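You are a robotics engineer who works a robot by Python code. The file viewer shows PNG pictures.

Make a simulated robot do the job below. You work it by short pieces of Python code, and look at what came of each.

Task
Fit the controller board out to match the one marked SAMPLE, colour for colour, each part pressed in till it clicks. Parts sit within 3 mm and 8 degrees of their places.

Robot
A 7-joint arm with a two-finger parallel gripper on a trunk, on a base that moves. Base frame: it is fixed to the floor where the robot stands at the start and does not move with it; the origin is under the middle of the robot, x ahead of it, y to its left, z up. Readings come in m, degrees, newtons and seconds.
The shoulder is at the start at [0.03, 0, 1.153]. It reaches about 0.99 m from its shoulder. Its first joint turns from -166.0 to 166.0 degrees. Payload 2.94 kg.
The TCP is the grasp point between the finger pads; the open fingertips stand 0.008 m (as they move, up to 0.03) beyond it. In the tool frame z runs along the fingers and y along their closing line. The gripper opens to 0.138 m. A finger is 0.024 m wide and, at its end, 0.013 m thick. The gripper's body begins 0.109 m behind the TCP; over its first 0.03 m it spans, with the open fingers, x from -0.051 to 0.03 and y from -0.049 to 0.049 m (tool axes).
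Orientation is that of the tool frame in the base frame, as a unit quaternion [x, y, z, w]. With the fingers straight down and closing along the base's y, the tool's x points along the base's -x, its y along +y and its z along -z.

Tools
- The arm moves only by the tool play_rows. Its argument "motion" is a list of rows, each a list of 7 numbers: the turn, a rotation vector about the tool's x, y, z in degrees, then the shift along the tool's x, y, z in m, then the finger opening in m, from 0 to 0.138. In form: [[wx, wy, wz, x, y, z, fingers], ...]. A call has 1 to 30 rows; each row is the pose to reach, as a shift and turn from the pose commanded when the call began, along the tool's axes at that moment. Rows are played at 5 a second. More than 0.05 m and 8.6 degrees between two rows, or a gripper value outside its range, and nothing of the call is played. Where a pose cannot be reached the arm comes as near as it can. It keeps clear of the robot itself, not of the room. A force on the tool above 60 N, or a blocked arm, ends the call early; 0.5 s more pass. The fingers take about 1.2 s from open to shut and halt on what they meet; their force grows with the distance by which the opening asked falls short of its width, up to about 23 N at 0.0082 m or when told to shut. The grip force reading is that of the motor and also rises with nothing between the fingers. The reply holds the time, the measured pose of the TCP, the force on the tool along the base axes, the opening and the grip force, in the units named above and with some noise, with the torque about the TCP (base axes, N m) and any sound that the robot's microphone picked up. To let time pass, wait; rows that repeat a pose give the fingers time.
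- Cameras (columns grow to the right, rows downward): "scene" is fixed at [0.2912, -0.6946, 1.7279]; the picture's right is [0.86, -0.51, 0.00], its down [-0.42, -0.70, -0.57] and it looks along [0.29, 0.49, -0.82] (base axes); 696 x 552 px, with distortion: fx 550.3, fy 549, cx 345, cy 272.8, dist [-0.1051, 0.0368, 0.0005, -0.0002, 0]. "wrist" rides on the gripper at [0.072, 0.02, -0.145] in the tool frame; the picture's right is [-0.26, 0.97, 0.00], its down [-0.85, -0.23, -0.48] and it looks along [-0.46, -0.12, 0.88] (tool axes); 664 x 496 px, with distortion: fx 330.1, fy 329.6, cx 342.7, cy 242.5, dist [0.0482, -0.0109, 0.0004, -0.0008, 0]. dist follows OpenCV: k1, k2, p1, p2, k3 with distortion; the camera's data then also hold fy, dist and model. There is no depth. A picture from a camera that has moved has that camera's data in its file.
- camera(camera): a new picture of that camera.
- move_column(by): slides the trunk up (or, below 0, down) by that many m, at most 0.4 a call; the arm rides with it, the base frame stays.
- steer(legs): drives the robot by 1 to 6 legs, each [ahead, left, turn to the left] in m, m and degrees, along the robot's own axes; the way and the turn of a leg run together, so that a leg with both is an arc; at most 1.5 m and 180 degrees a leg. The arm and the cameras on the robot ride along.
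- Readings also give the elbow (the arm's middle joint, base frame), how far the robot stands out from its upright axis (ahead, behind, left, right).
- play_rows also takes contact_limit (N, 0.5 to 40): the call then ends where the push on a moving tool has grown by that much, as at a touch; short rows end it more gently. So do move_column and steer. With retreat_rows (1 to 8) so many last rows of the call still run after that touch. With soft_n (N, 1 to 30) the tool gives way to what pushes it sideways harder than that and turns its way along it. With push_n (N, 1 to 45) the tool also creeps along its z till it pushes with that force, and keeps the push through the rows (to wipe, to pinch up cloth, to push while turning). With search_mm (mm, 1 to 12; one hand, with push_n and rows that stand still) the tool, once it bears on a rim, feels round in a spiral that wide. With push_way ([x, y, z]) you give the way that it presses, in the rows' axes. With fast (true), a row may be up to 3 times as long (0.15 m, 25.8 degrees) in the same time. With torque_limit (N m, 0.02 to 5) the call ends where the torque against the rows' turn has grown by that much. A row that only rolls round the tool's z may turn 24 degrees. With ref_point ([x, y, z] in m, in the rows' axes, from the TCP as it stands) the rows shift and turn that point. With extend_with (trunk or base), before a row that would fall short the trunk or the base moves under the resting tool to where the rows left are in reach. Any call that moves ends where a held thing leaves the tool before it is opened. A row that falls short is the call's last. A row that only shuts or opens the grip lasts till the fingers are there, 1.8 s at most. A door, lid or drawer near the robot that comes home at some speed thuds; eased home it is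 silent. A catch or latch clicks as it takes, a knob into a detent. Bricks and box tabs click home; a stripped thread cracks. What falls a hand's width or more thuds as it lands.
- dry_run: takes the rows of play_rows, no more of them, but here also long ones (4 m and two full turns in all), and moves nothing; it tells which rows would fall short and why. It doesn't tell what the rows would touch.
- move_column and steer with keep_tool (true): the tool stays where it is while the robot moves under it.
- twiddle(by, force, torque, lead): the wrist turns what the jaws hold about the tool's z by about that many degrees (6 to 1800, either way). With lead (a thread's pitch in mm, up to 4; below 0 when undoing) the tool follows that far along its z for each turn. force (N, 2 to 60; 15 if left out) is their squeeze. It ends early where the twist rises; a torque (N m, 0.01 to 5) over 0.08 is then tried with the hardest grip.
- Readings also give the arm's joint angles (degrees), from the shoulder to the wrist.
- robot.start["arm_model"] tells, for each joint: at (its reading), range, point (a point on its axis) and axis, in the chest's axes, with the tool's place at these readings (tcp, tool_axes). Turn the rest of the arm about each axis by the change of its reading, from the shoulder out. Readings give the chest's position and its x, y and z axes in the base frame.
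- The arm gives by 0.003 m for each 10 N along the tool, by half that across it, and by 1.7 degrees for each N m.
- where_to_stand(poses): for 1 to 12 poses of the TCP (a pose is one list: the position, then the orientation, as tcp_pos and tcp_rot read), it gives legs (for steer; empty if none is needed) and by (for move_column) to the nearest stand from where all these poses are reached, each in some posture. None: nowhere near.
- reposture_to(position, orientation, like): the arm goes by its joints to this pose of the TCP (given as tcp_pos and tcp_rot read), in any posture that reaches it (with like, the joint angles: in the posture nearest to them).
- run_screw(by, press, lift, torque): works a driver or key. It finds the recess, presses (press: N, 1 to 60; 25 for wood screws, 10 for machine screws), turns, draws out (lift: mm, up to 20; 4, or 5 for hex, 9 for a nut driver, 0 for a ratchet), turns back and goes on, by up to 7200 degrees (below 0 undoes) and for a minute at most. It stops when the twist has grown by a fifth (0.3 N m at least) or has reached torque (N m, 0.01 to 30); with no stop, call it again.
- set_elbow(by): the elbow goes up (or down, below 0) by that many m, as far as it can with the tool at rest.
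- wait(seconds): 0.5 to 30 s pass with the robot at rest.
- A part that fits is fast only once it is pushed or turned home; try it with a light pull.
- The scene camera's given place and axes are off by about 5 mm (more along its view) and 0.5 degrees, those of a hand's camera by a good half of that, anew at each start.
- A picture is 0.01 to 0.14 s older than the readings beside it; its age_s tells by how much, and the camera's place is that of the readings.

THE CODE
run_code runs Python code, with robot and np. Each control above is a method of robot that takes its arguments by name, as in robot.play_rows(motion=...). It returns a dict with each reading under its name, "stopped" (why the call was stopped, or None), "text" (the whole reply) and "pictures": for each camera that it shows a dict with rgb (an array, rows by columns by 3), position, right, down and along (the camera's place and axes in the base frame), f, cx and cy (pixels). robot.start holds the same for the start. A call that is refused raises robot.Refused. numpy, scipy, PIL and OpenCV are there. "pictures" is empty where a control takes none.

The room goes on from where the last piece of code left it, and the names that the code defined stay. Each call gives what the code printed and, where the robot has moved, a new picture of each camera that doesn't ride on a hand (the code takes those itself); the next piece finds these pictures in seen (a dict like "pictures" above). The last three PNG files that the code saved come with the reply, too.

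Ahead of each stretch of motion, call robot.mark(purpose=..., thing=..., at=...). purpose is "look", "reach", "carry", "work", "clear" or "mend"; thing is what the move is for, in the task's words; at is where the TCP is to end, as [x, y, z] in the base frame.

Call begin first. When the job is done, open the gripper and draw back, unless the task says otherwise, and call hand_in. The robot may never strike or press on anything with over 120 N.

Request:
begin()

```text
The code runs in /workdir/runs/start0.
time: 0.0
tcp_pos: [0.2637, -0.4462, 1.1384]
tcp_rot: [0.0, 1.0, 0.0, 0.0]
force: [-0.1, 0.9, -0.3]
ft_torque: [0.03, -0.02, 0.02]
width: 0.138
grip_force: 0.1
joint angles: [80.1, 22.0, 23.7, 86.2, -9.0, 73.7, -55.4]
elbow: [0.0722, -0.1596, 1.4728]
trunk travel left (down, up): [-0.373, 0.081]
robot x, y, heading: [-0.0011, -0.0022, 0.1]
stands out: [0.314, 0.283, 0.283, 0.539]
chest position: [-0.0001, -0.0004, 1.1528]
chest axes: [[1.0, 0.0, 0.0], [0.0, 1.0, 0.0], [0.0, 0.0, 1.0]]
at 0 s; pictures: scene
```

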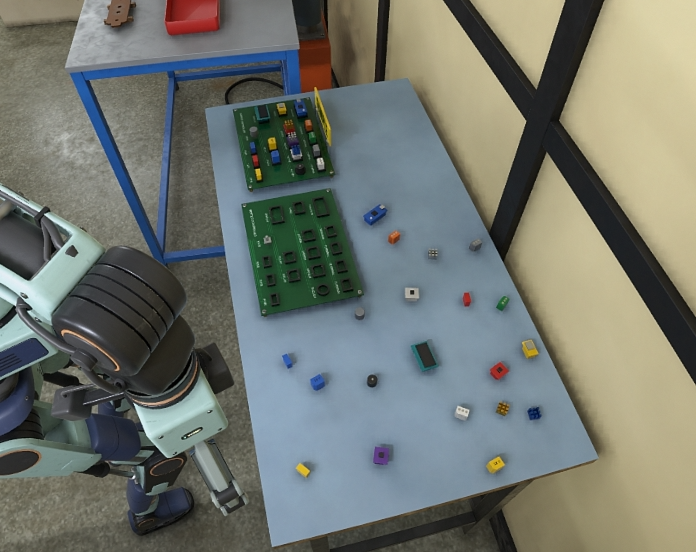

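```python
import cv2, json
from PIL import Image
print({k:(v if k!='pictures' else None) for k,v in robot.start.items()})
s=robot.camera(camera='scene')
print(s.keys()); 
for k,p in s['pictures'].items(): print(k,{a:b for a,b in p.items() if a!='rgb'})
S0=s['pictures']['scene']
w=robot.camera(camera='wrist')
W0=w['pictures']['wrist']
print({a:b for a,b in W0.items() if a!='rgb'})
def crop(p,x0,y0,x1,y1,sc,name):
    im=p['rgb'] if isinstance(p,dict) else p
    c=cv2.resize(np.ascontiguousarray(im[y0:y1,x0:x1]),None,fx=sc,fy=sc,interpolation=cv2.INTER_CUBIC)
    Image.fromarray(c).save(name)
crop(S0,215,75,385,330,5,'a.png')
crop(S0,270,190,560,490,4,'b.png')
Image.fromarray(W0['rgb']).save('w.png')
```

```text
{'stopped': None, 'text': 'time: 0.0\ntcp_pos: [0.2637, -0.4462, 1.1384]\ntcp_rot: [0.0, 1.0, 0.0, 0.0]\nforce: [-0.1, 0.9, -0.3]\nft_torque: [0.03, -0.02, 0.02]\nwidth: 0.138\ngrip_force: 0.1\njoint angles: [80.1, 22.0, 23.7, 86.2, -9.0, 73.7, -55.4]\nelbow: [0.0722, -0.1596, 1.4728]\ntrunk travel left (down, up): [-0.373, 0.081]\nrobot x, y, heading: [-0.0011, -0.0022, 0.1]\nstands out: [0.314, 0.283, 0.283, 0.539]\nchest position: [-0.0001, -0.0004, 1.1528]\nchest axes: [[1.0, 0.0, 0.0], [0.0, 1.0, 0.0], [0.0, 0.0, 1.0]]', 'time': 0.0, 'tcp_pos': [0.2637, -0.4462, 1.1384], 'tcp_rot': [0.0, 1.0, 0.0, 0.0], 'force': [-0.1, 0.9, -0.3], 'ft_torque': [0.03, -0.02, 0.02], 'width': 0.138, 'grip_force': 0.1, 'joint angles': [80.1, 22.0, 23.7, 86.2, -9.0, 73.7, -55.4], 'elbow': [0.0722, -0.1596, 1.4728], 'trunk travel left (down, up)': [-0.373, 0.081], 'robot x, y, heading': [-0.0011, -0.0022, 0.1], 'stands out': [0.314, 0.283, 0.283, 0.539], 'chest position': [-0.0001, -0.0004, 1.1528], 'chest axes': [[1.0, 0.0, 0.0], [0.0, 1.0, 0.0], [0.0, 0.0, 1.0]], 'pictures': None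, 'arm_model': {'at': [80.14, 21.96, 23.72, 86.19, -9.02, 73.74, -55.42], 'range': [[-164.0, 164.0], [-84.0, 118.0], [-147.0, 147.0], [2.0, 147.0], [-164.0, 164.0], [-115.0, 115.0], [-172.0, 172.0]], 'point': [[0.03, 0.0, -0.14], [0.03, 0.0, 0.0], [0.0369, -0.0398, 0.1002], [0.0716, -0.1589, 0.3222], [0.1336, -0.2583, 0.3232], [0.2632, -0.4464, 0.2566], [0.2632, -0.4464, 0.1866]], 'axis': [[0.0, 0.0, -1.0], [0.9852, 0.1712, 0.0], [0.064, -0.3685, 0.9274], [0.8381, 0.5244, 0.1504], [0.5448, -0.7905, -0.2799], [0.8234, 0.5675, 0.0], [0.0, 0.0, -1.0]], 'slides': [False, False, False, False, False, False, False], 'tcp': [0.2632, -0.4464, -0.0154], 'tool_axes': [[-1.0, 0.0, 0.0], [0.0, 1.0, 0.0], [0.0, 0.0, -1.0]]}}
dict_keys(['stopped', 'text', 'taken', 'pictures'])
scene {'position': array([ 0.2912, -0.6946,  1.7279]), 'right': array([ 0.8593, -0.5116,  0.    ]), 'down': array([-0.4197, -0.7049, -0.5718]), 'along': array([ 0.2925,  0.4913, -0.8204]), 'f': 550.3, 'cx': 345.0, 'cy': 272.8, 'fy': 549.0, 'dist': array([-0.1051,  0.0368,  0.0005, -0.0002,  0.    ]), 'model': 'radial', 'age_s': 0.042}
{'position': array([ 0.1913, -0.4254,  1.2833]), 'right': array([ 2.635e-01,  9.647e-01, -7.000e-04]), 'down': array([ 0.8484, -0.2314,  0.4761]), 'along': array([ 0.4592, -0.1261, -0.8794]), 'f': 330.1, 'cx': 342.7, 'cy': 242.5, 'fy': 329.6, 'dist': array([ 0.0482, -0.0109,  0.0004, -0.0008,  0.    ]), 'model': 'radial', 'age_s': 0.027}
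at 0 s; pictures: a.png, b.png, w.png
```

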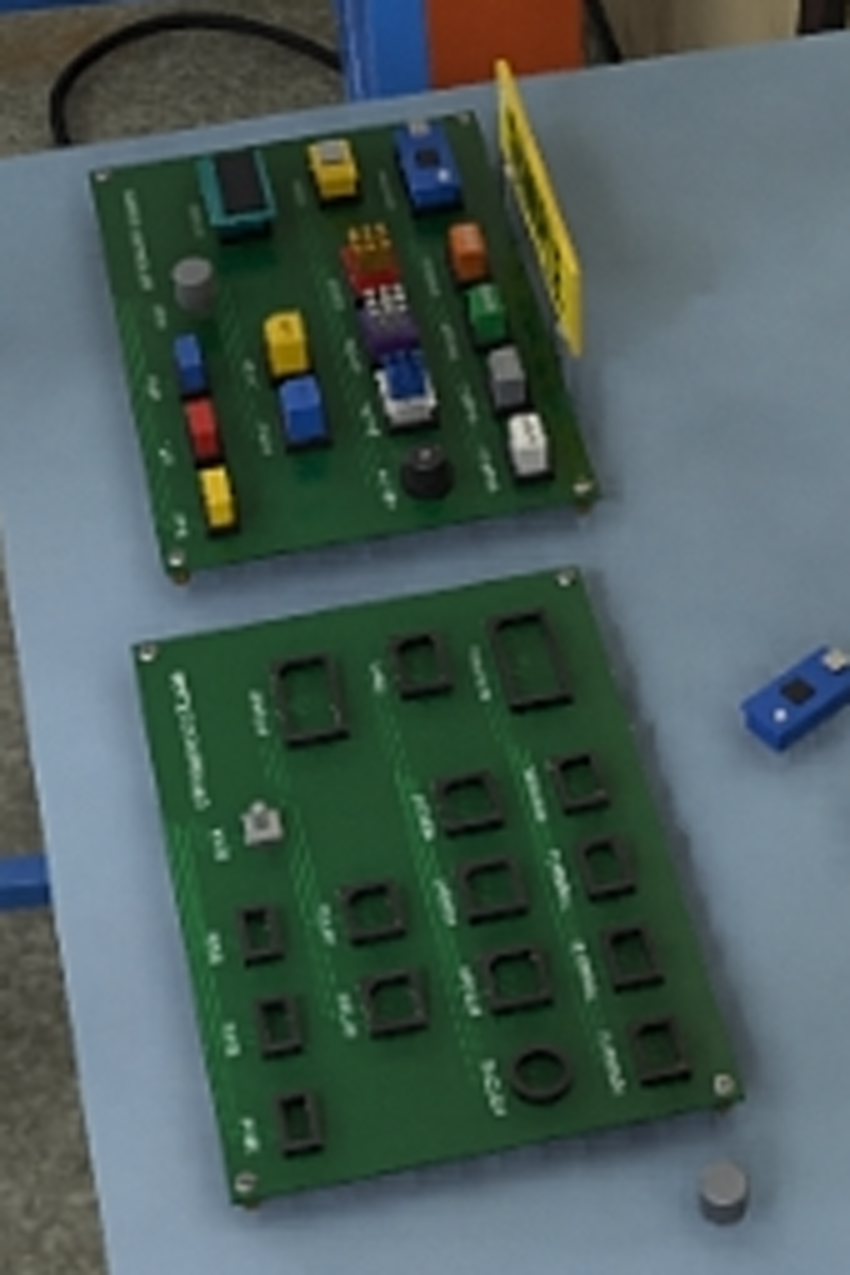

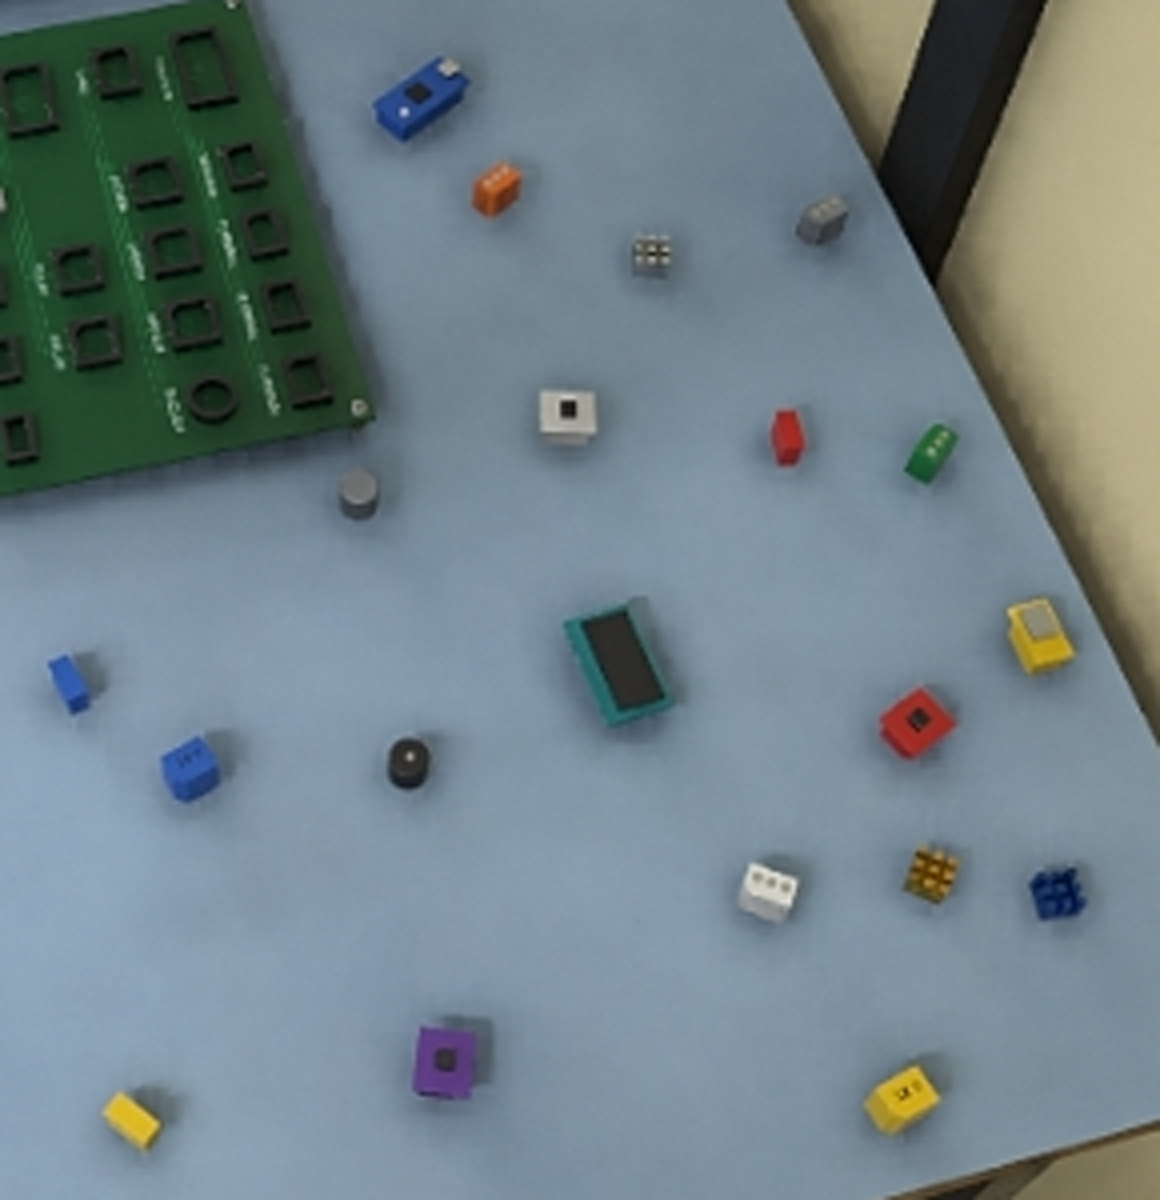

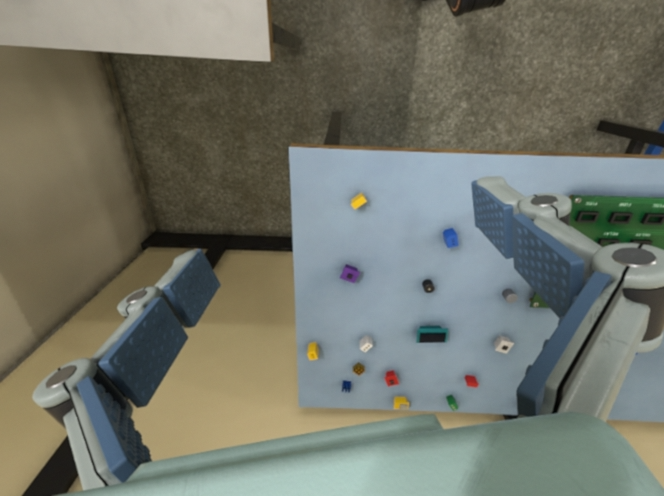

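```python
from scipy.spatial.transform import Rotation as Rot
from scipy.optimize import least_squares
import time, pickle
def snap(cam,n=1):
    ims=[];ps=[]
    for i in range(n):
        p=robot.camera(camera=cam)['pictures'][cam]; ims.append(p['rgb'].astype(np.float32)); ps.append(p)
    q=dict(p); q['rgbf']=np.mean(ims,0); q['rgb']=np.clip(q['rgbf']+.5,0,255).astype(np.uint8)
    for k in ('position','right','down','along'): q[k]=np.mean([x[k] for x in ps],0)
    q['sd']=np.std([x['position'] for x in ps],0)
    return q
def KD(p): return np.array([[p['f'],0,p['cx']],[0,p['fy'],p['cy']],[0,0,1.]]),np.array(p['dist'],float)
def RC(p):
    M=np.array([p['right'],p['down'],p['along']]).T
    u,_,vt=np.linalg.svd(M); return u@vt
def ray(p,uv):
    K,D=KD(p); uv=np.array(uv,float).reshape(-1,1,2)
    n=cv2.undistortPointsIter(uv,K,D,None,None,(3,50,1e-9)).reshape(-1,2)
    d=np.c_[n,np.ones(len(n))]@RC(p).T
    return d/np.linalg.norm(d,axis=1)[:,None]
def onz(p,uv,z):
    d=ray(p,uv); t=(z-p['position'][2])/d[:,2]
    return np.squeeze(p['position']+d*np.reshape(t,(-1,1)))
def proj(p,X):
    K,D=KD(p); X=np.array(X,float).reshape(-1,3)
    c=(X-p['position'])@RC(p)
    return np.squeeze(cv2.projectPoints(c,np.zeros(3),np.zeros(3),K,D)[0])
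def tri(obs):
    A=np.zeros((3,3));b=np.zeros(3)
    for p,uv in obs:
        d=ray(p,uv)[0]; M=np.eye(3)-np.outer(d,d); A+=M; b+=M@p['position']
    X=np.linalg.solve(A,b)
    return X,[np.round(proj(p,X)-uv,2) for p,uv in obs]
np.set_printoptions(precision=4,suppress=True,linewidth=160)
t=time.time()
S0=snap('scene',12); W0=snap('wrist',4)
print(time.time()-t, W0['sd'])
for a,b in [((303,470),(358.5,201)),((381,455),(350,273)),((317.5,382),(450,238)),((372,380.5),(428.5,285.5)),((495.5,464.5),(313,351)),((534,413),(346,386)),((412,293.5),(504,344.5)),((597,459),(299,407)),((272,546),(290,147))]:
    print(tri([(S0,a),(W0,b)]))
crop(S0,225,85,345,200,9,'a.png')
crop(S0,235,180,375,325,8,'b.png')
```

```text
9.716379642486572 [0. 0. 0.]
(array([ 0.3587, -0.4534,  0.8403]), [array([ 1.01, -3.8 ]), array([-3.57, -2.3 ])])
(array([ 0.4781, -0.4963,  0.8365]), [array([ 0.4 , -3.06]), array([-2.64, -1.48])])
(array([ 0.4485, -0.3371,  0.851 ]), [array([-0.26, -2.62]), array([-3.07, -0.94])])
(array([ 0.5334, -0.3788,  0.8404]), [array([-0.28, -2.71]), array([-2.83, -1.04])])
(array([ 0.6277, -0.6061,  0.8365]), [array([ 0.2 , -2.91]), array([-2.15, -1.25])])
(array([ 0.7406, -0.5724,  0.8332]), [array([-0.11, -2.26]), array([-1.71, -0.93])])
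(array([ 0.6921, -0.2693,  0.8459]), [array([-0.62, -1.77]), array([-2.26, -0.61])])
(array([ 0.7828, -0.688 ,  0.8267]), [array([-0.03, -3.53]), array([-2.34, -1.37])])
(array([ 0.2651, -0.5264,  0.8142]), [array([ 2.44, -3.87]), array([-3.49, -3.63])])
at 0 s; pictures: a.png, b.png
```

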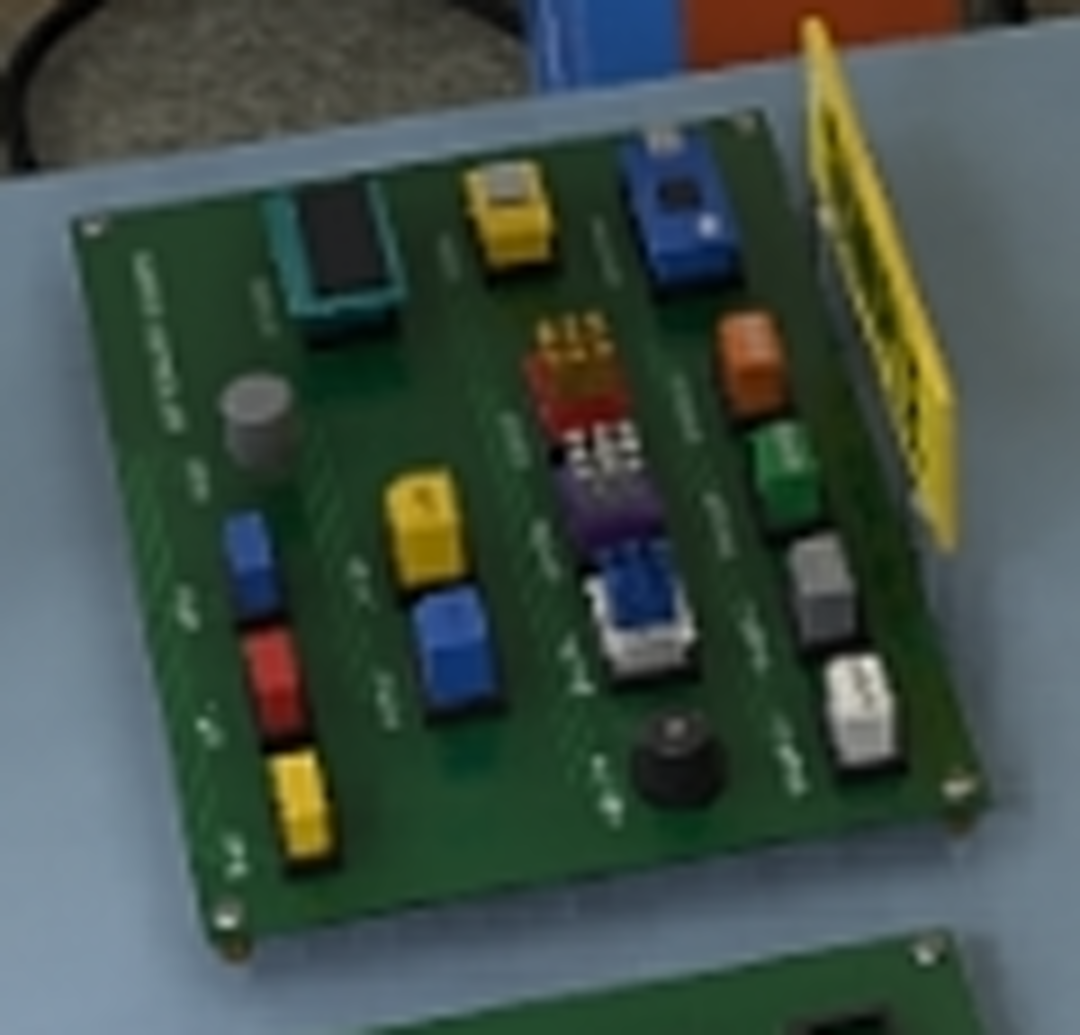

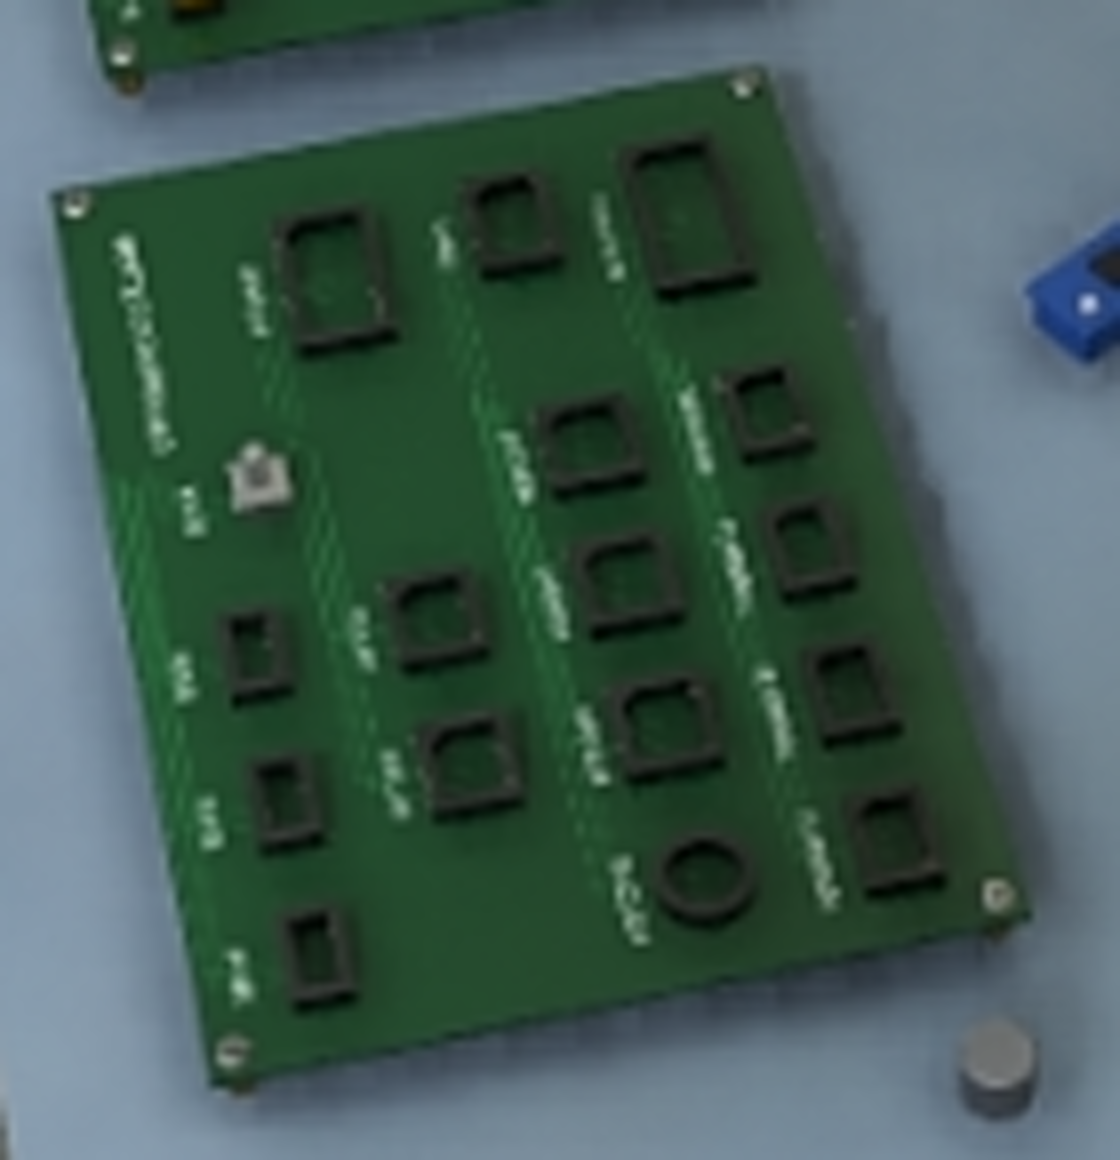

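```python
def ortho(p,xc,yc,hx,hy,z,res,grid=0.05):
    # image: up=+x, left=+y
    xs=np.arange(xc+hx,xc-hx,-res); ys=np.arange(yc+hy,yc-hy,-res)
    X,Y=np.meshgrid(xs,ys,indexing='ij')
    uv=proj(p,np.c_[X.ravel(),Y.ravel(),np.full(X.size,z)]).reshape(X.shape+(2,)).astype(np.float32)
    im=cv2.remap(p['rgb'],uv[...,0],uv[...,1],cv2.INTER_CUBIC)
    if grid:
        for x in np.arange(np.ceil((xc-hx)/grid)*grid,xc+hx,grid):
            r=int(round((xc+hx-x)/res)); cv2.line(im,(0,r),(12,r),(255,255,0),1); cv2.putText(im,'%.3f'%x,(14,r+4),0,.4,(255,255,0),1)
        for y in np.arange(np.ceil((yc-hy)/grid)*grid,yc+hy,grid):
            c=int(round((yc+hy-y)/res)); cv2.line(im,(c,0),(c,12),(255,255,0),1); cv2.putText(im,'%.3f'%y,(c-20,24),0,.4,(255,255,0),1)
    return im
def save(im,n): Image.fromarray(im).save(n)
save(ortho(S0,0.66,-0.14,0.42,0.58,0.84,0.0008),'a.png')
```

```text
at 0 s; pictures: a.png
```

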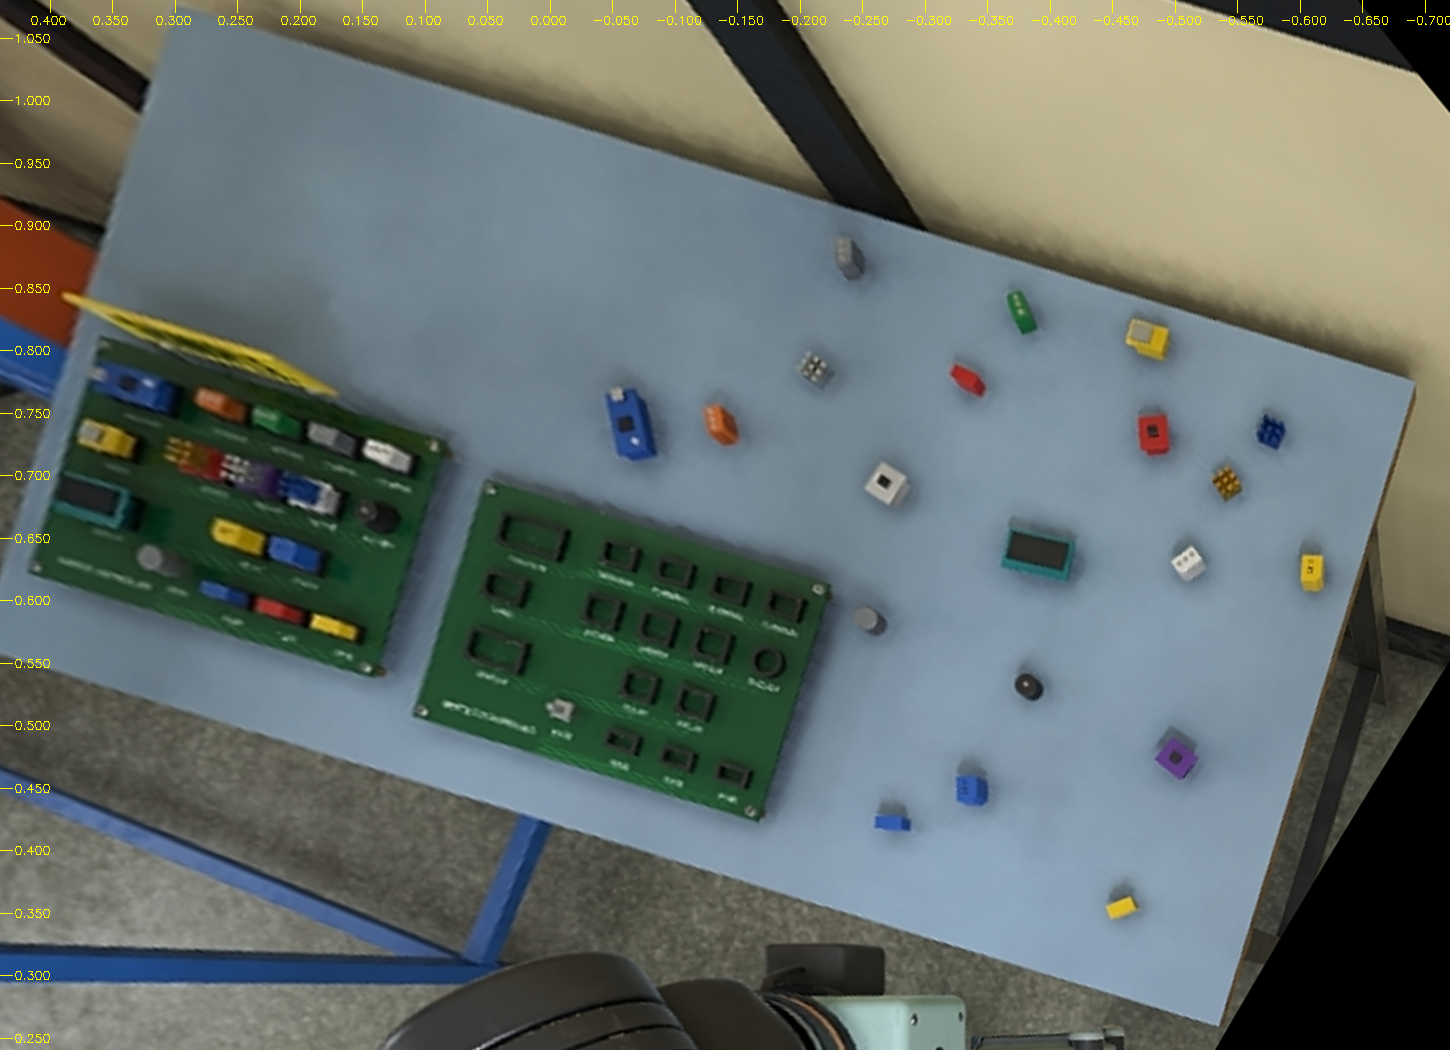

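```python
crop(S0,0,170,290,552,3.5,'a.png')
print('foot',onz(S0,[(193,515),(135,533),(185,490)],0.02))
print('wall base',onz(W0,[(150,232),(290,236)],0.0), onz(S0,[(345,85),(380,80)],0.0))
print('table corners',onz(S0,[(597,459),(272,546),(206,108),(408,79)],0.825))
print('other table',onz(W0,[(272,61),(0,45),(268,0)],0.8))
print('legs',onz(W0,[(335,113),(600,125)],0.0))
def quat(yaw): return (Rot.from_euler('z',yaw,degrees=True)*Rot.from_quat([0,1,0,0])).as_quat()
P={'nano':(0.74,-0.064),'t_or':(0.74,-0.137),'h_si':(0.783,-0.212),'t_gy':(0.873,-0.24),'d_wh':(0.692,-0.268),'f_rd':(0.776,-0.334),'t_gn':(0.83,-0.378),'knob':(0.583,-0.256),'disp':(0.638,-0.39),'wifi':(0.81,-0.478),'f_bl':(0.422,-0.274),'r_bl':(0.449,-0.337),'buzz':(0.532,-0.382),'d_rd':(0.733,-0.483),'t_wh':(0.63,-0.51),'h_go':(0.693,-0.541),'h_bl':(0.735,-0.577),'d_pu':(0.473,-0.501),'f_ye':(0.354,-0.458),'r_ye':(0.622,-0.61)}
for k,(x,y) in P.items():
    print(k,robot.where_to_stand(poses=[[x,y,0.86]+list(quat(-16))])['text'])
print(robot.where_to_stand(poses=[[x,y,0.86]+list(quat(-16)) for x,y in [P['t_gy'],P['wifi'],P['h_bl'],P['f_ye'],(0.65,0.01),(0.46,-0.15)]]))
```

```text
foot [[ 0.0676 -0.1929  0.02  ]
 [-0.1019 -0.1557  0.02  ]
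 [ 0.0747 -0.1133  0.02  ]]
wall base [[ 0.5947 -1.3915  0.    ]
 [ 0.7696 -0.8229  0.    ]] [[1.5072 1.3476 0.    ]
 [1.6845 1.2924 0.    ]]
table corners [[ 0.7796 -0.6924  0.825 ]
 [ 0.2597 -0.5315  0.825 ]
 [ 0.5708  0.4764  0.825 ]
 [ 1.0873  0.3094  0.825 ]]
other table [[ 0.1672 -0.512   0.8   ]
 [ 0.0701 -0.8241  0.8   ]
 [ 0.1086 -0.4937  0.8   ]]
legs [[ 0.3382 -0.4953  0.    ]
 [ 0.6388  0.4181  0.    ]]
nano legs: [[0.15, 0.0, 0.0]]
by: 0.0
t_or legs: [[0.15, -0.075, 0.0]]
by: 0.0
h_si legs: [[0.225, 0.0, 0.0]]
by: 0.0
t_gy legs: [[0.375, -0.075, 0.0]]
by: -0.3
d_wh legs: [[0.15, -0.075, 0.0]]
by: 0.0
f_rd legs: [[0.225, -0.075, 0.0]]
by: 0.0
t_gn legs: [[0.375, -0.15, 0.0]]
by: -0.3
knob legs: [[0.075, 0.0, 0.0]]
by: 0.0
disp legs: [[0.15, -0.075, 0.0]]
by: 0.0
wifi legs: [[0.45, -0.15, 0.0]]
by: -0.3
f_bl legs: []
by: 0.0
r_bl legs: []
by: 0.0
buzz legs: [[0.075, 0.0, 0.0]]
by: 0.0
d_rd legs: [[0.225, -0.15, 0.0], [0.0, 0.0, -15.0]]
by: 0.0
t_wh legs: [[0.15, -0.15, 0.0]]
by: 0.0
h_go legs: [[0.225, -0.15, 0.0], [0.0, 0.0, -15.0]]
by: 0.0
h_bl legs: [[0.45, -0.15, 0.0]]
by: -0.3
d_pu legs: [[0.075, -0.075, 0.0]]
by: 0.0
f_ye legs: []
by: 0.0
r_ye legs: [[0.15, -0.225, 0.0]]
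by: 0.0
{'stopped': None, 'text': 'legs: [[0.45, -0.15, 0.0]]\nby: -0.3', 'legs': [[0.45, -0.15, 0.0]], 'by': -0.3, 'pictures': {}}
at 0 s; pictures: scene, a.png
```

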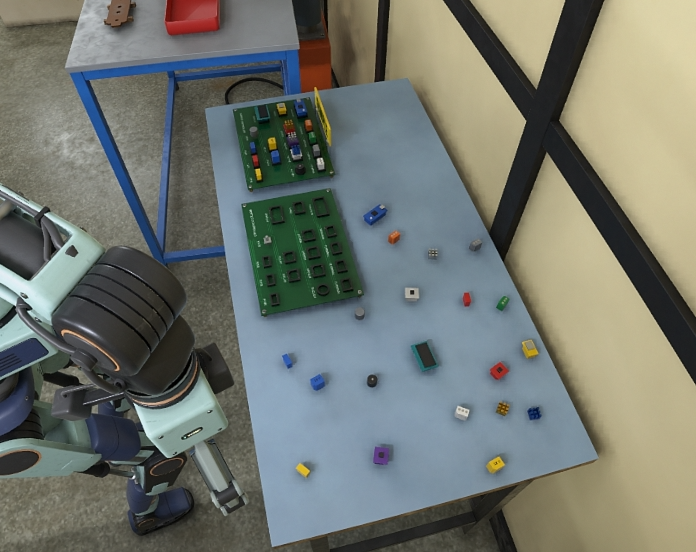

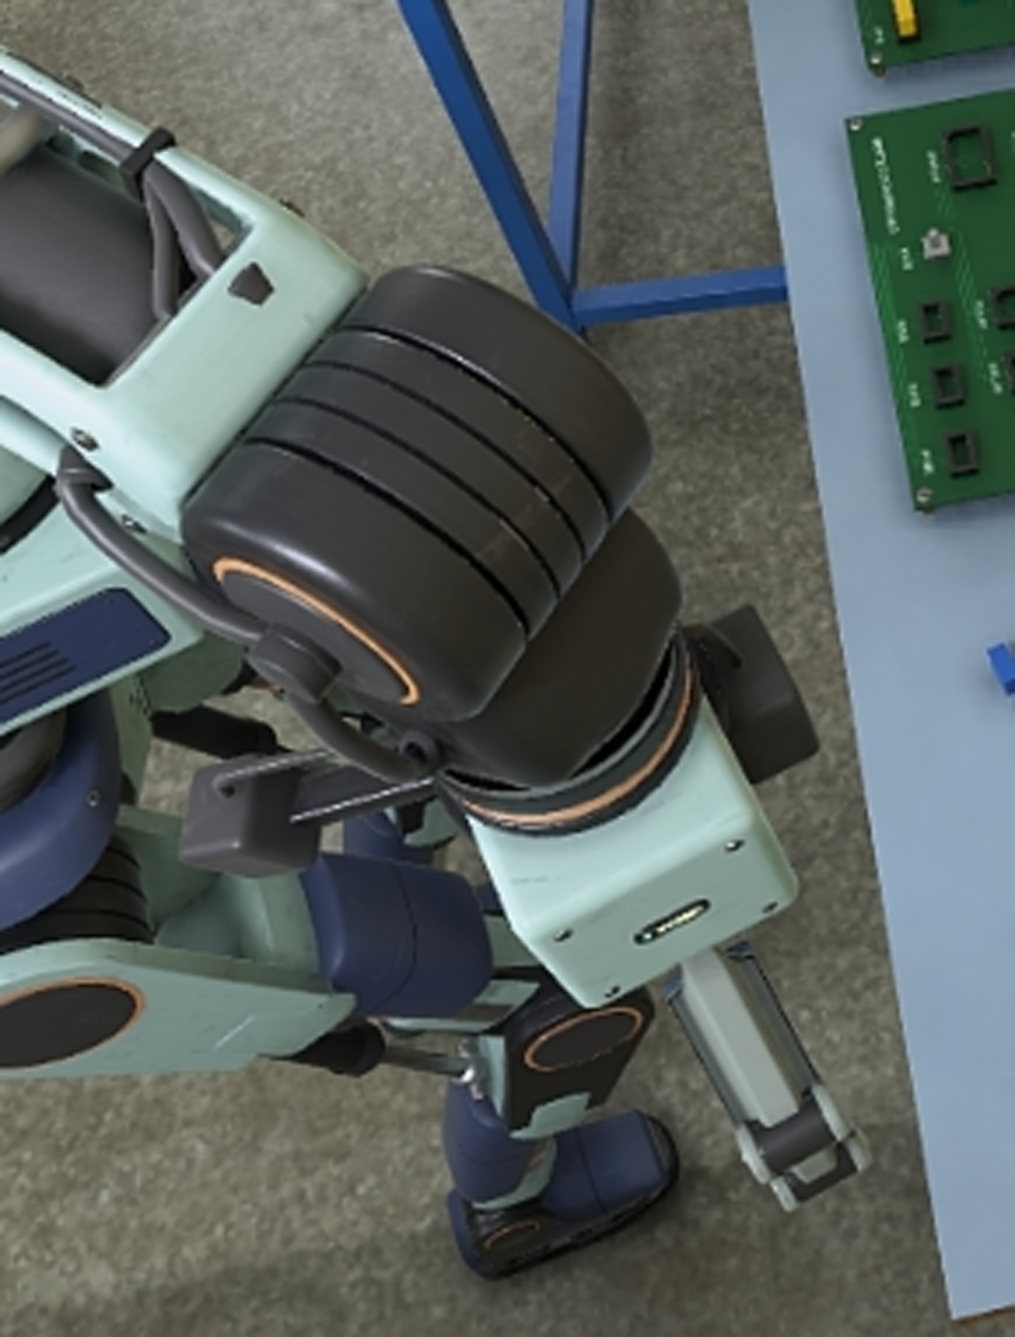

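```python
def ony(p,uv,y):
    d=ray(p,uv); t=(y-p['position'][1])/d[:,1]
    return np.squeeze(p['position']+d*t[:,None])
def c2p(x,y): return (x/3.5,170+y/3.5)
for n,pt in [('torso corner',(200,630)),('pelvis',(115,780)),('knee',(490,950)),('kneeplate',(650,1000)),('chest2',(220,680))]:
    print(n,[np.round(ony(S0,c2p(*pt),y),3) for y in (-0.1,-0.15,-0.2)])
im=cv2.resize(S0['rgb'][170:552,0:290],None,fx=3.5,fy=3.5,interpolation=cv2.INTER_CUBIC)
def dr(X,c=(255,0,0)):
    for uv in np.reshape(proj(S0,X),(-1,2)):
        cv2.circle(im,(int((uv[0]+.5)*3.5),int((uv[1]-170+.5)*3.5)),2,c,-1)
dr(W0['position'],(255,255,0))
for z in np.arange(0,0.28,0.02): dr([0.2637,-0.4462,1.1384+z])
a=np.linspace(0,6.28,40)
dr(np.c_[0.2637+.05*np.cos(a),-0.4462+.05*np.sin(a),np.full(40,1.1384+.19)],(0,255,0))
for z in np.arange(0,1.2,0.1): dr([0,0,z],(0,255,255)); dr([0.2,0,z],(255,0,255)); dr([0.2,-0.15,z],(255,128,0))
save(im,'a.png')
```

```text
torso corner [array([ 0.085, -0.1  ,  0.92 ]), array([ 0.102, -0.15 ,  0.988]), array([ 0.119, -0.2  ,  1.056])]
pelvis [array([ 0.002, -0.1  ,  0.835]), array([ 0.026, -0.15 ,  0.91 ]), array([ 0.05 , -0.2  ,  0.985])]
knee [array([ 0.078, -0.1  ,  0.449]), array([ 0.096, -0.15 ,  0.556]), array([ 0.114, -0.2  ,  0.664])]
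kneeplate [array([ 0.138, -0.1  ,  0.23 ]), array([ 0.151, -0.15 ,  0.356]), array([ 0.164, -0.2  ,  0.482])]
chest2 [array([ 0.075, -0.1  ,  0.875]), array([ 0.093, -0.15 ,  0.947]), array([ 0.111, -0.2  ,  1.019])]
at 0 s; pictures: a.png
```

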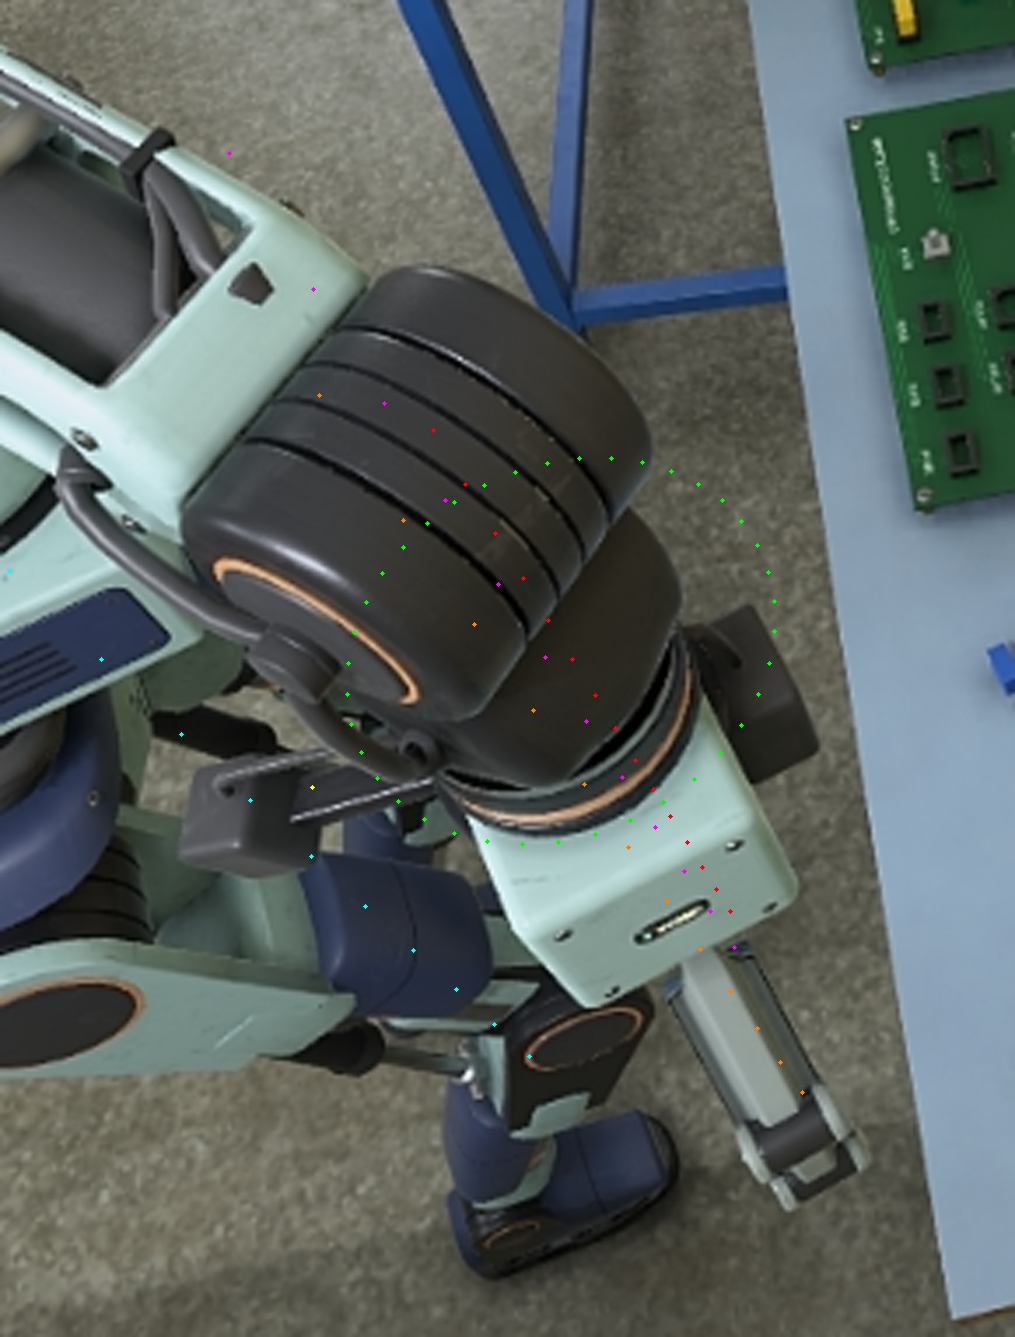

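```python
print(w['text'],w['taken'])
R0=Rot.from_quat([0,1,0,0])
def RY(yaw,lean=0): return Rot.from_euler('z',yaw,degrees=True)*R0*Rot.from_euler('y',-lean,degrees=True)
last=robot.start
def cur(): return np.array(last['tcp_pos']),Rot.from_quat(last['tcp_rot'])
def row(p,R,w,ref=None):
    p0,Rr=ref or cur()
    return list((Rr.inv()*R).as_rotvec(degrees=True))+list(Rr.inv().apply(np.array(p)-p0))+[float(w)]
print(RY(0,20).apply([0,0,1]))
for d in (0.22,0.25,0.28,0.6,0.64,0.66,0.68,0.70,0.71):
    a=np.radians(-10)
    r=robot.dry_run(motion=[row([0.03+.45*np.cos(a),.45*np.sin(a),1.0],RY(-10),.05),row([0.03+d*np.cos(a),d*np.sin(a),0.865],RY(-10),.05)])
    print(d,r['text'])
```

```text
taken 
[ 0.342   0.     -0.9397]
0.22 would fall short: row 2 (row 2: joint 4 at its end (1 is at the shoulder); short by 0.057 m and 0.0 degrees; the last pose is in reach with the trunk moved by -0.2 m; with extend_with the robot looks for a place from which the rows are in reach)
0.25 would fall short: row 2 (row 2: joint 4 at its end (1 is at the shoulder); short by 0.024 m and 0.0 degrees; the last pose is in reach with the trunk moved by -0.15 m; with extend_with the robot looks for a place from which the rows are in reach)
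0.28 every row is in reach
0.6 every row is in reach
0.64 every row is in reach
0.66 every row is in reach
0.68 every row is in reach
0.7 every row is in reach
0.71 every row is in reach
at 0 s; pictures: scene
```

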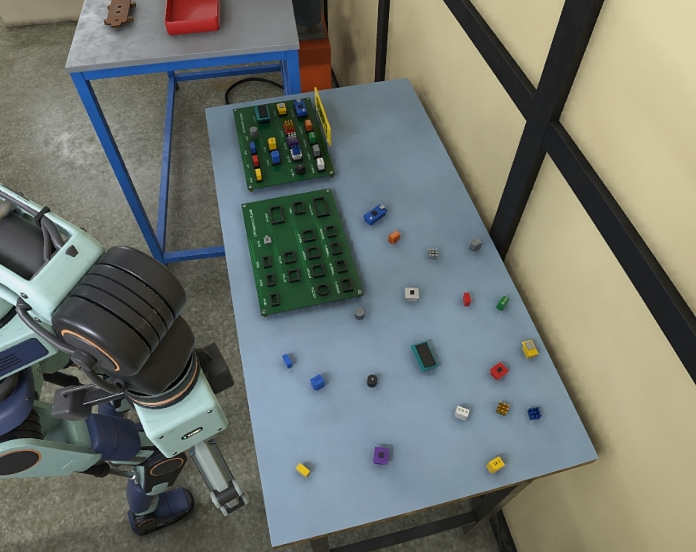

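```python
TH=np.radians(-17); U=np.array([np.cos(TH),np.sin(TH),0]); V=np.array([-np.sin(TH),np.cos(TH),0]); Z=np.array([0,0,1.])
def uv2(u,v,z): return u*U+v*V+z*Z
robot.mark(purpose='reach',thing='controller board and its parts',at=list(uv2(0.379,-0.526,1.138)))
last=robot.steer(legs=[[0.102,-0.096,-17]])
print(last['text'])
W1=snap('wrist',4); save(W1['rgb'],'w.png'); print({a:b for a,b in W1.items() if 'rgb' not in a})
```

```text
time: 1.8
tcp_pos: [0.208, -0.6143, 1.1375]
tcp_rot: [0.149, 0.989, 0.0, 0.0]
force: [0.1, -0.3, 0.3]
ft_torque: [0.02, 0.03, -0.04]
width: 0.138
grip_force: 0.0
joint angles: [80.1, 22.0, 23.7, 86.2, -9.0, 73.7, -55.4]
elbow: [0.1113, -0.2809, 1.4757]
trunk travel left (down, up): [-0.373, 0.081]
robot x, y, heading: [0.0892, -0.1088, -16.8]
stands out: [0.314, 0.283, 0.283, 0.54]
chest position: [0.0873, -0.1115, 1.1527]
chest axes: [[0.9558, -0.294, -0.0001], [0.294, 0.9558, 0.0001], [0.0001, -0.0001, 1.0]]
{'position': array([ 0.145 , -0.5744,  1.283 ]), 'right': array([ 0.5335,  0.8459, -0.0005]), 'down': array([ 0.7437, -0.4687,  0.4767]), 'along': array([ 0.403 , -0.2546, -0.879 ]), 'f': 330.1, 'cx': 342.7, 'cy': 242.5, 'fy': 329.6, 'dist': array([ 0.0482, -0.0109,  0.0004, -0.0008,  0.    ]), 'model': 'radial', 'age_s': 0.027, 'sd': array([0., 0., 0.])}
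at 2 s; pictures: scene, w.png
```

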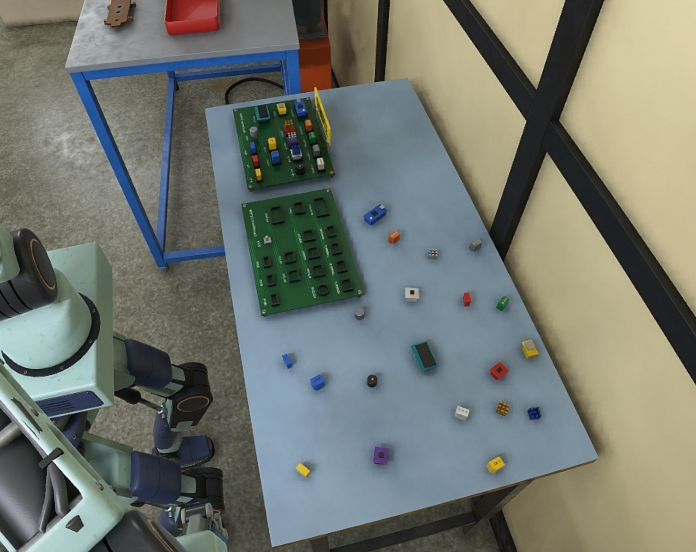

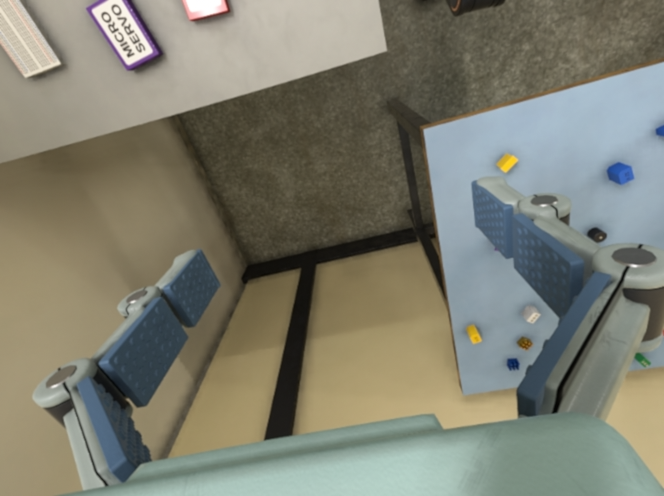

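```python
LOG=[]; PICS={'W0':W0,'W1':W1}; Wcmd=0.138
def yaw_of(R):
    x=-R.apply([1,0,0]); return np.degrees(np.arctan2(x[1],x[0]))
def play(rows,**kw):
    global last,Wcmd
    last=robot.play_rows(motion=[[float(x) for x in r] for r in rows],**kw); Wcmd=rows[-1][6]
    LOG.append({k:v for k,v in last.items() if k!='pictures'})
    if last['stopped']: print('STOPPED:',last['stopped'])
    return last
def brief():
    p,R=cur(); z=R.apply([0,0,1])
    ex={k:v for k,v in last.items() if k not in robot.start}
    print('t',last['time'],'p',p,'yaw %.2f'%yaw_of(R),'tilt',np.round(np.degrees(z[:2]),2),'F',last['force'],'T',last['ft_torque'],'w',last['width'],'g',last['grip_force'],'q',last['joint angles'],ex)
def rounded(pts,r):
    pts=[np.array(p,float) for p in pts]; out=[pts[0]]
    for i in range(1,len(pts)-1):
        a,b,c=pts[i-1],pts[i],pts[i+1]; la=np.linalg.norm(b-a); lc=np.linalg.norm(c-b)
        if la<1e-6 or lc<1e-6: continue
        ra=min(r,la*0.5); rc=min(r,lc*0.5); s=b+(a-b)/la*ra; e=b+(c-b)/lc*rc
        for t in np.linspace(0,1,12): out.append((1-t)**2*s+2*t*(1-t)*b+t*t*e)
    out.append(pts[-1]); return np.array(out)
def plan(pts,R1,w=None,dyaw=None,r=0.05,vmax=0.045,amax=8.0,span=(0,1),wspan=None,nmin=2,ref=None):
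    p0,Ra=ref or cur(); C=rounded([p0]+list(pts),r)
    s=np.r_[0,np.cumsum(np.linalg.norm(np.diff(C,axis=0),axis=1))]; L=max(s[-1],1e-9)
    if dyaw is None: dyaw=(yaw_of(R1)-yaw_of(Ra)+180)%360-180
    res=((Rot.from_euler('z',dyaw,degrees=True)*Ra).inv()*R1).as_rotvec()
    if w is None: w=Wcmd
    wspan=wspan or span
    g=np.linspace(0,1,400); fr=np.clip((g-span[0])/(span[1]-span[0]),0,1)
    ang=np.hypot(dyaw,np.degrees(np.linalg.norm(res)))
    cost=np.r_[0,np.cumsum(np.maximum(np.diff(g)*L/vmax,np.diff(fr)*ang/amax))]; T=cost[-1]
    n=max(nmin,int(np.ceil(T+1.0))); v=np.ones(n); v[0]=v[-1]=0.5
    tt=np.cumsum(v)/v.sum()*T; rows=[]
    for t in tt:
        f=np.interp(t,cost,g); p=np.array([np.interp(f*L,s,C[:,k]) for k in range(3)])
        a=np.interp(f,g,fr); b=np.clip((f-wspan[0])/(wspan[1]-wspan[0]),0,1)
        R=Rot.from_euler('z',dyaw*a,degrees=True)*Ra*Rot.from_rotvec(res*a)
        rows.append(row(p,R,Wcmd+(w-Wcmd)*b,(p0,Ra)))
    return rows
def pic(name,n=4):
    p=snap('wrist',n); p['tcp']=np.array(last['tcp_pos']); p['rot']=np.array(last['tcp_rot']); p['w']=last['width']; PICS[name]=p
    return p
def show(p,name='w.png',sc=2): crop(p,0,0,664,496,sc,name)
robot.mark(purpose='look',thing='board marked SAMPLE',at=list(uv2(0.56,0.42,0.97)))
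rows=plan([uv2(0.62,-0.25,1.03)],RY(-17)); print(len(rows),robot.dry_run(motion=rows)['text'])
play(rows); brief(); print(last['pictures'].keys()); show(pic('W2'),'a.png')
rows=plan([uv2(0.56,0.09,0.97)],RY(-17)); print(len(rows),robot.dry_run(motion=rows)['text'])
play(rows); brief(); show(pic('W3'),'b.png')
```

```text
10 every row is in reach
t 4.2 p [ 0.5186 -0.4189  1.0313] yaw -17.25 tilt [-0.13 -0.1 ] F [-0.6, 0.3, 0.1] T [-0.03, 0.01, -0.02] w 0.138 g 0.1 q [42.2, 28.8, 30.2, 96.4, -16.5, 59.4, -6.5] {"joints allow a turn about the tool's z of": [240.0, -200.0]}
dict_keys([])
9 every row is in reach
t 6.4 p [ 0.5622 -0.078   0.9708] yaw -16.79 tilt [ 0.21 -0.15] F [0.0, 0.3, -1.0] T [0.0, -0.01, 0.0] w 0.138 g 0.0 q [4.7, 27.4, 33.2, 111.4, -20.3, 46.8, 39.3] {"joints allow a turn about the tool's z of": [200.0, -250.0]}
at 6 s; pictures: scene, a.png, b.png
```

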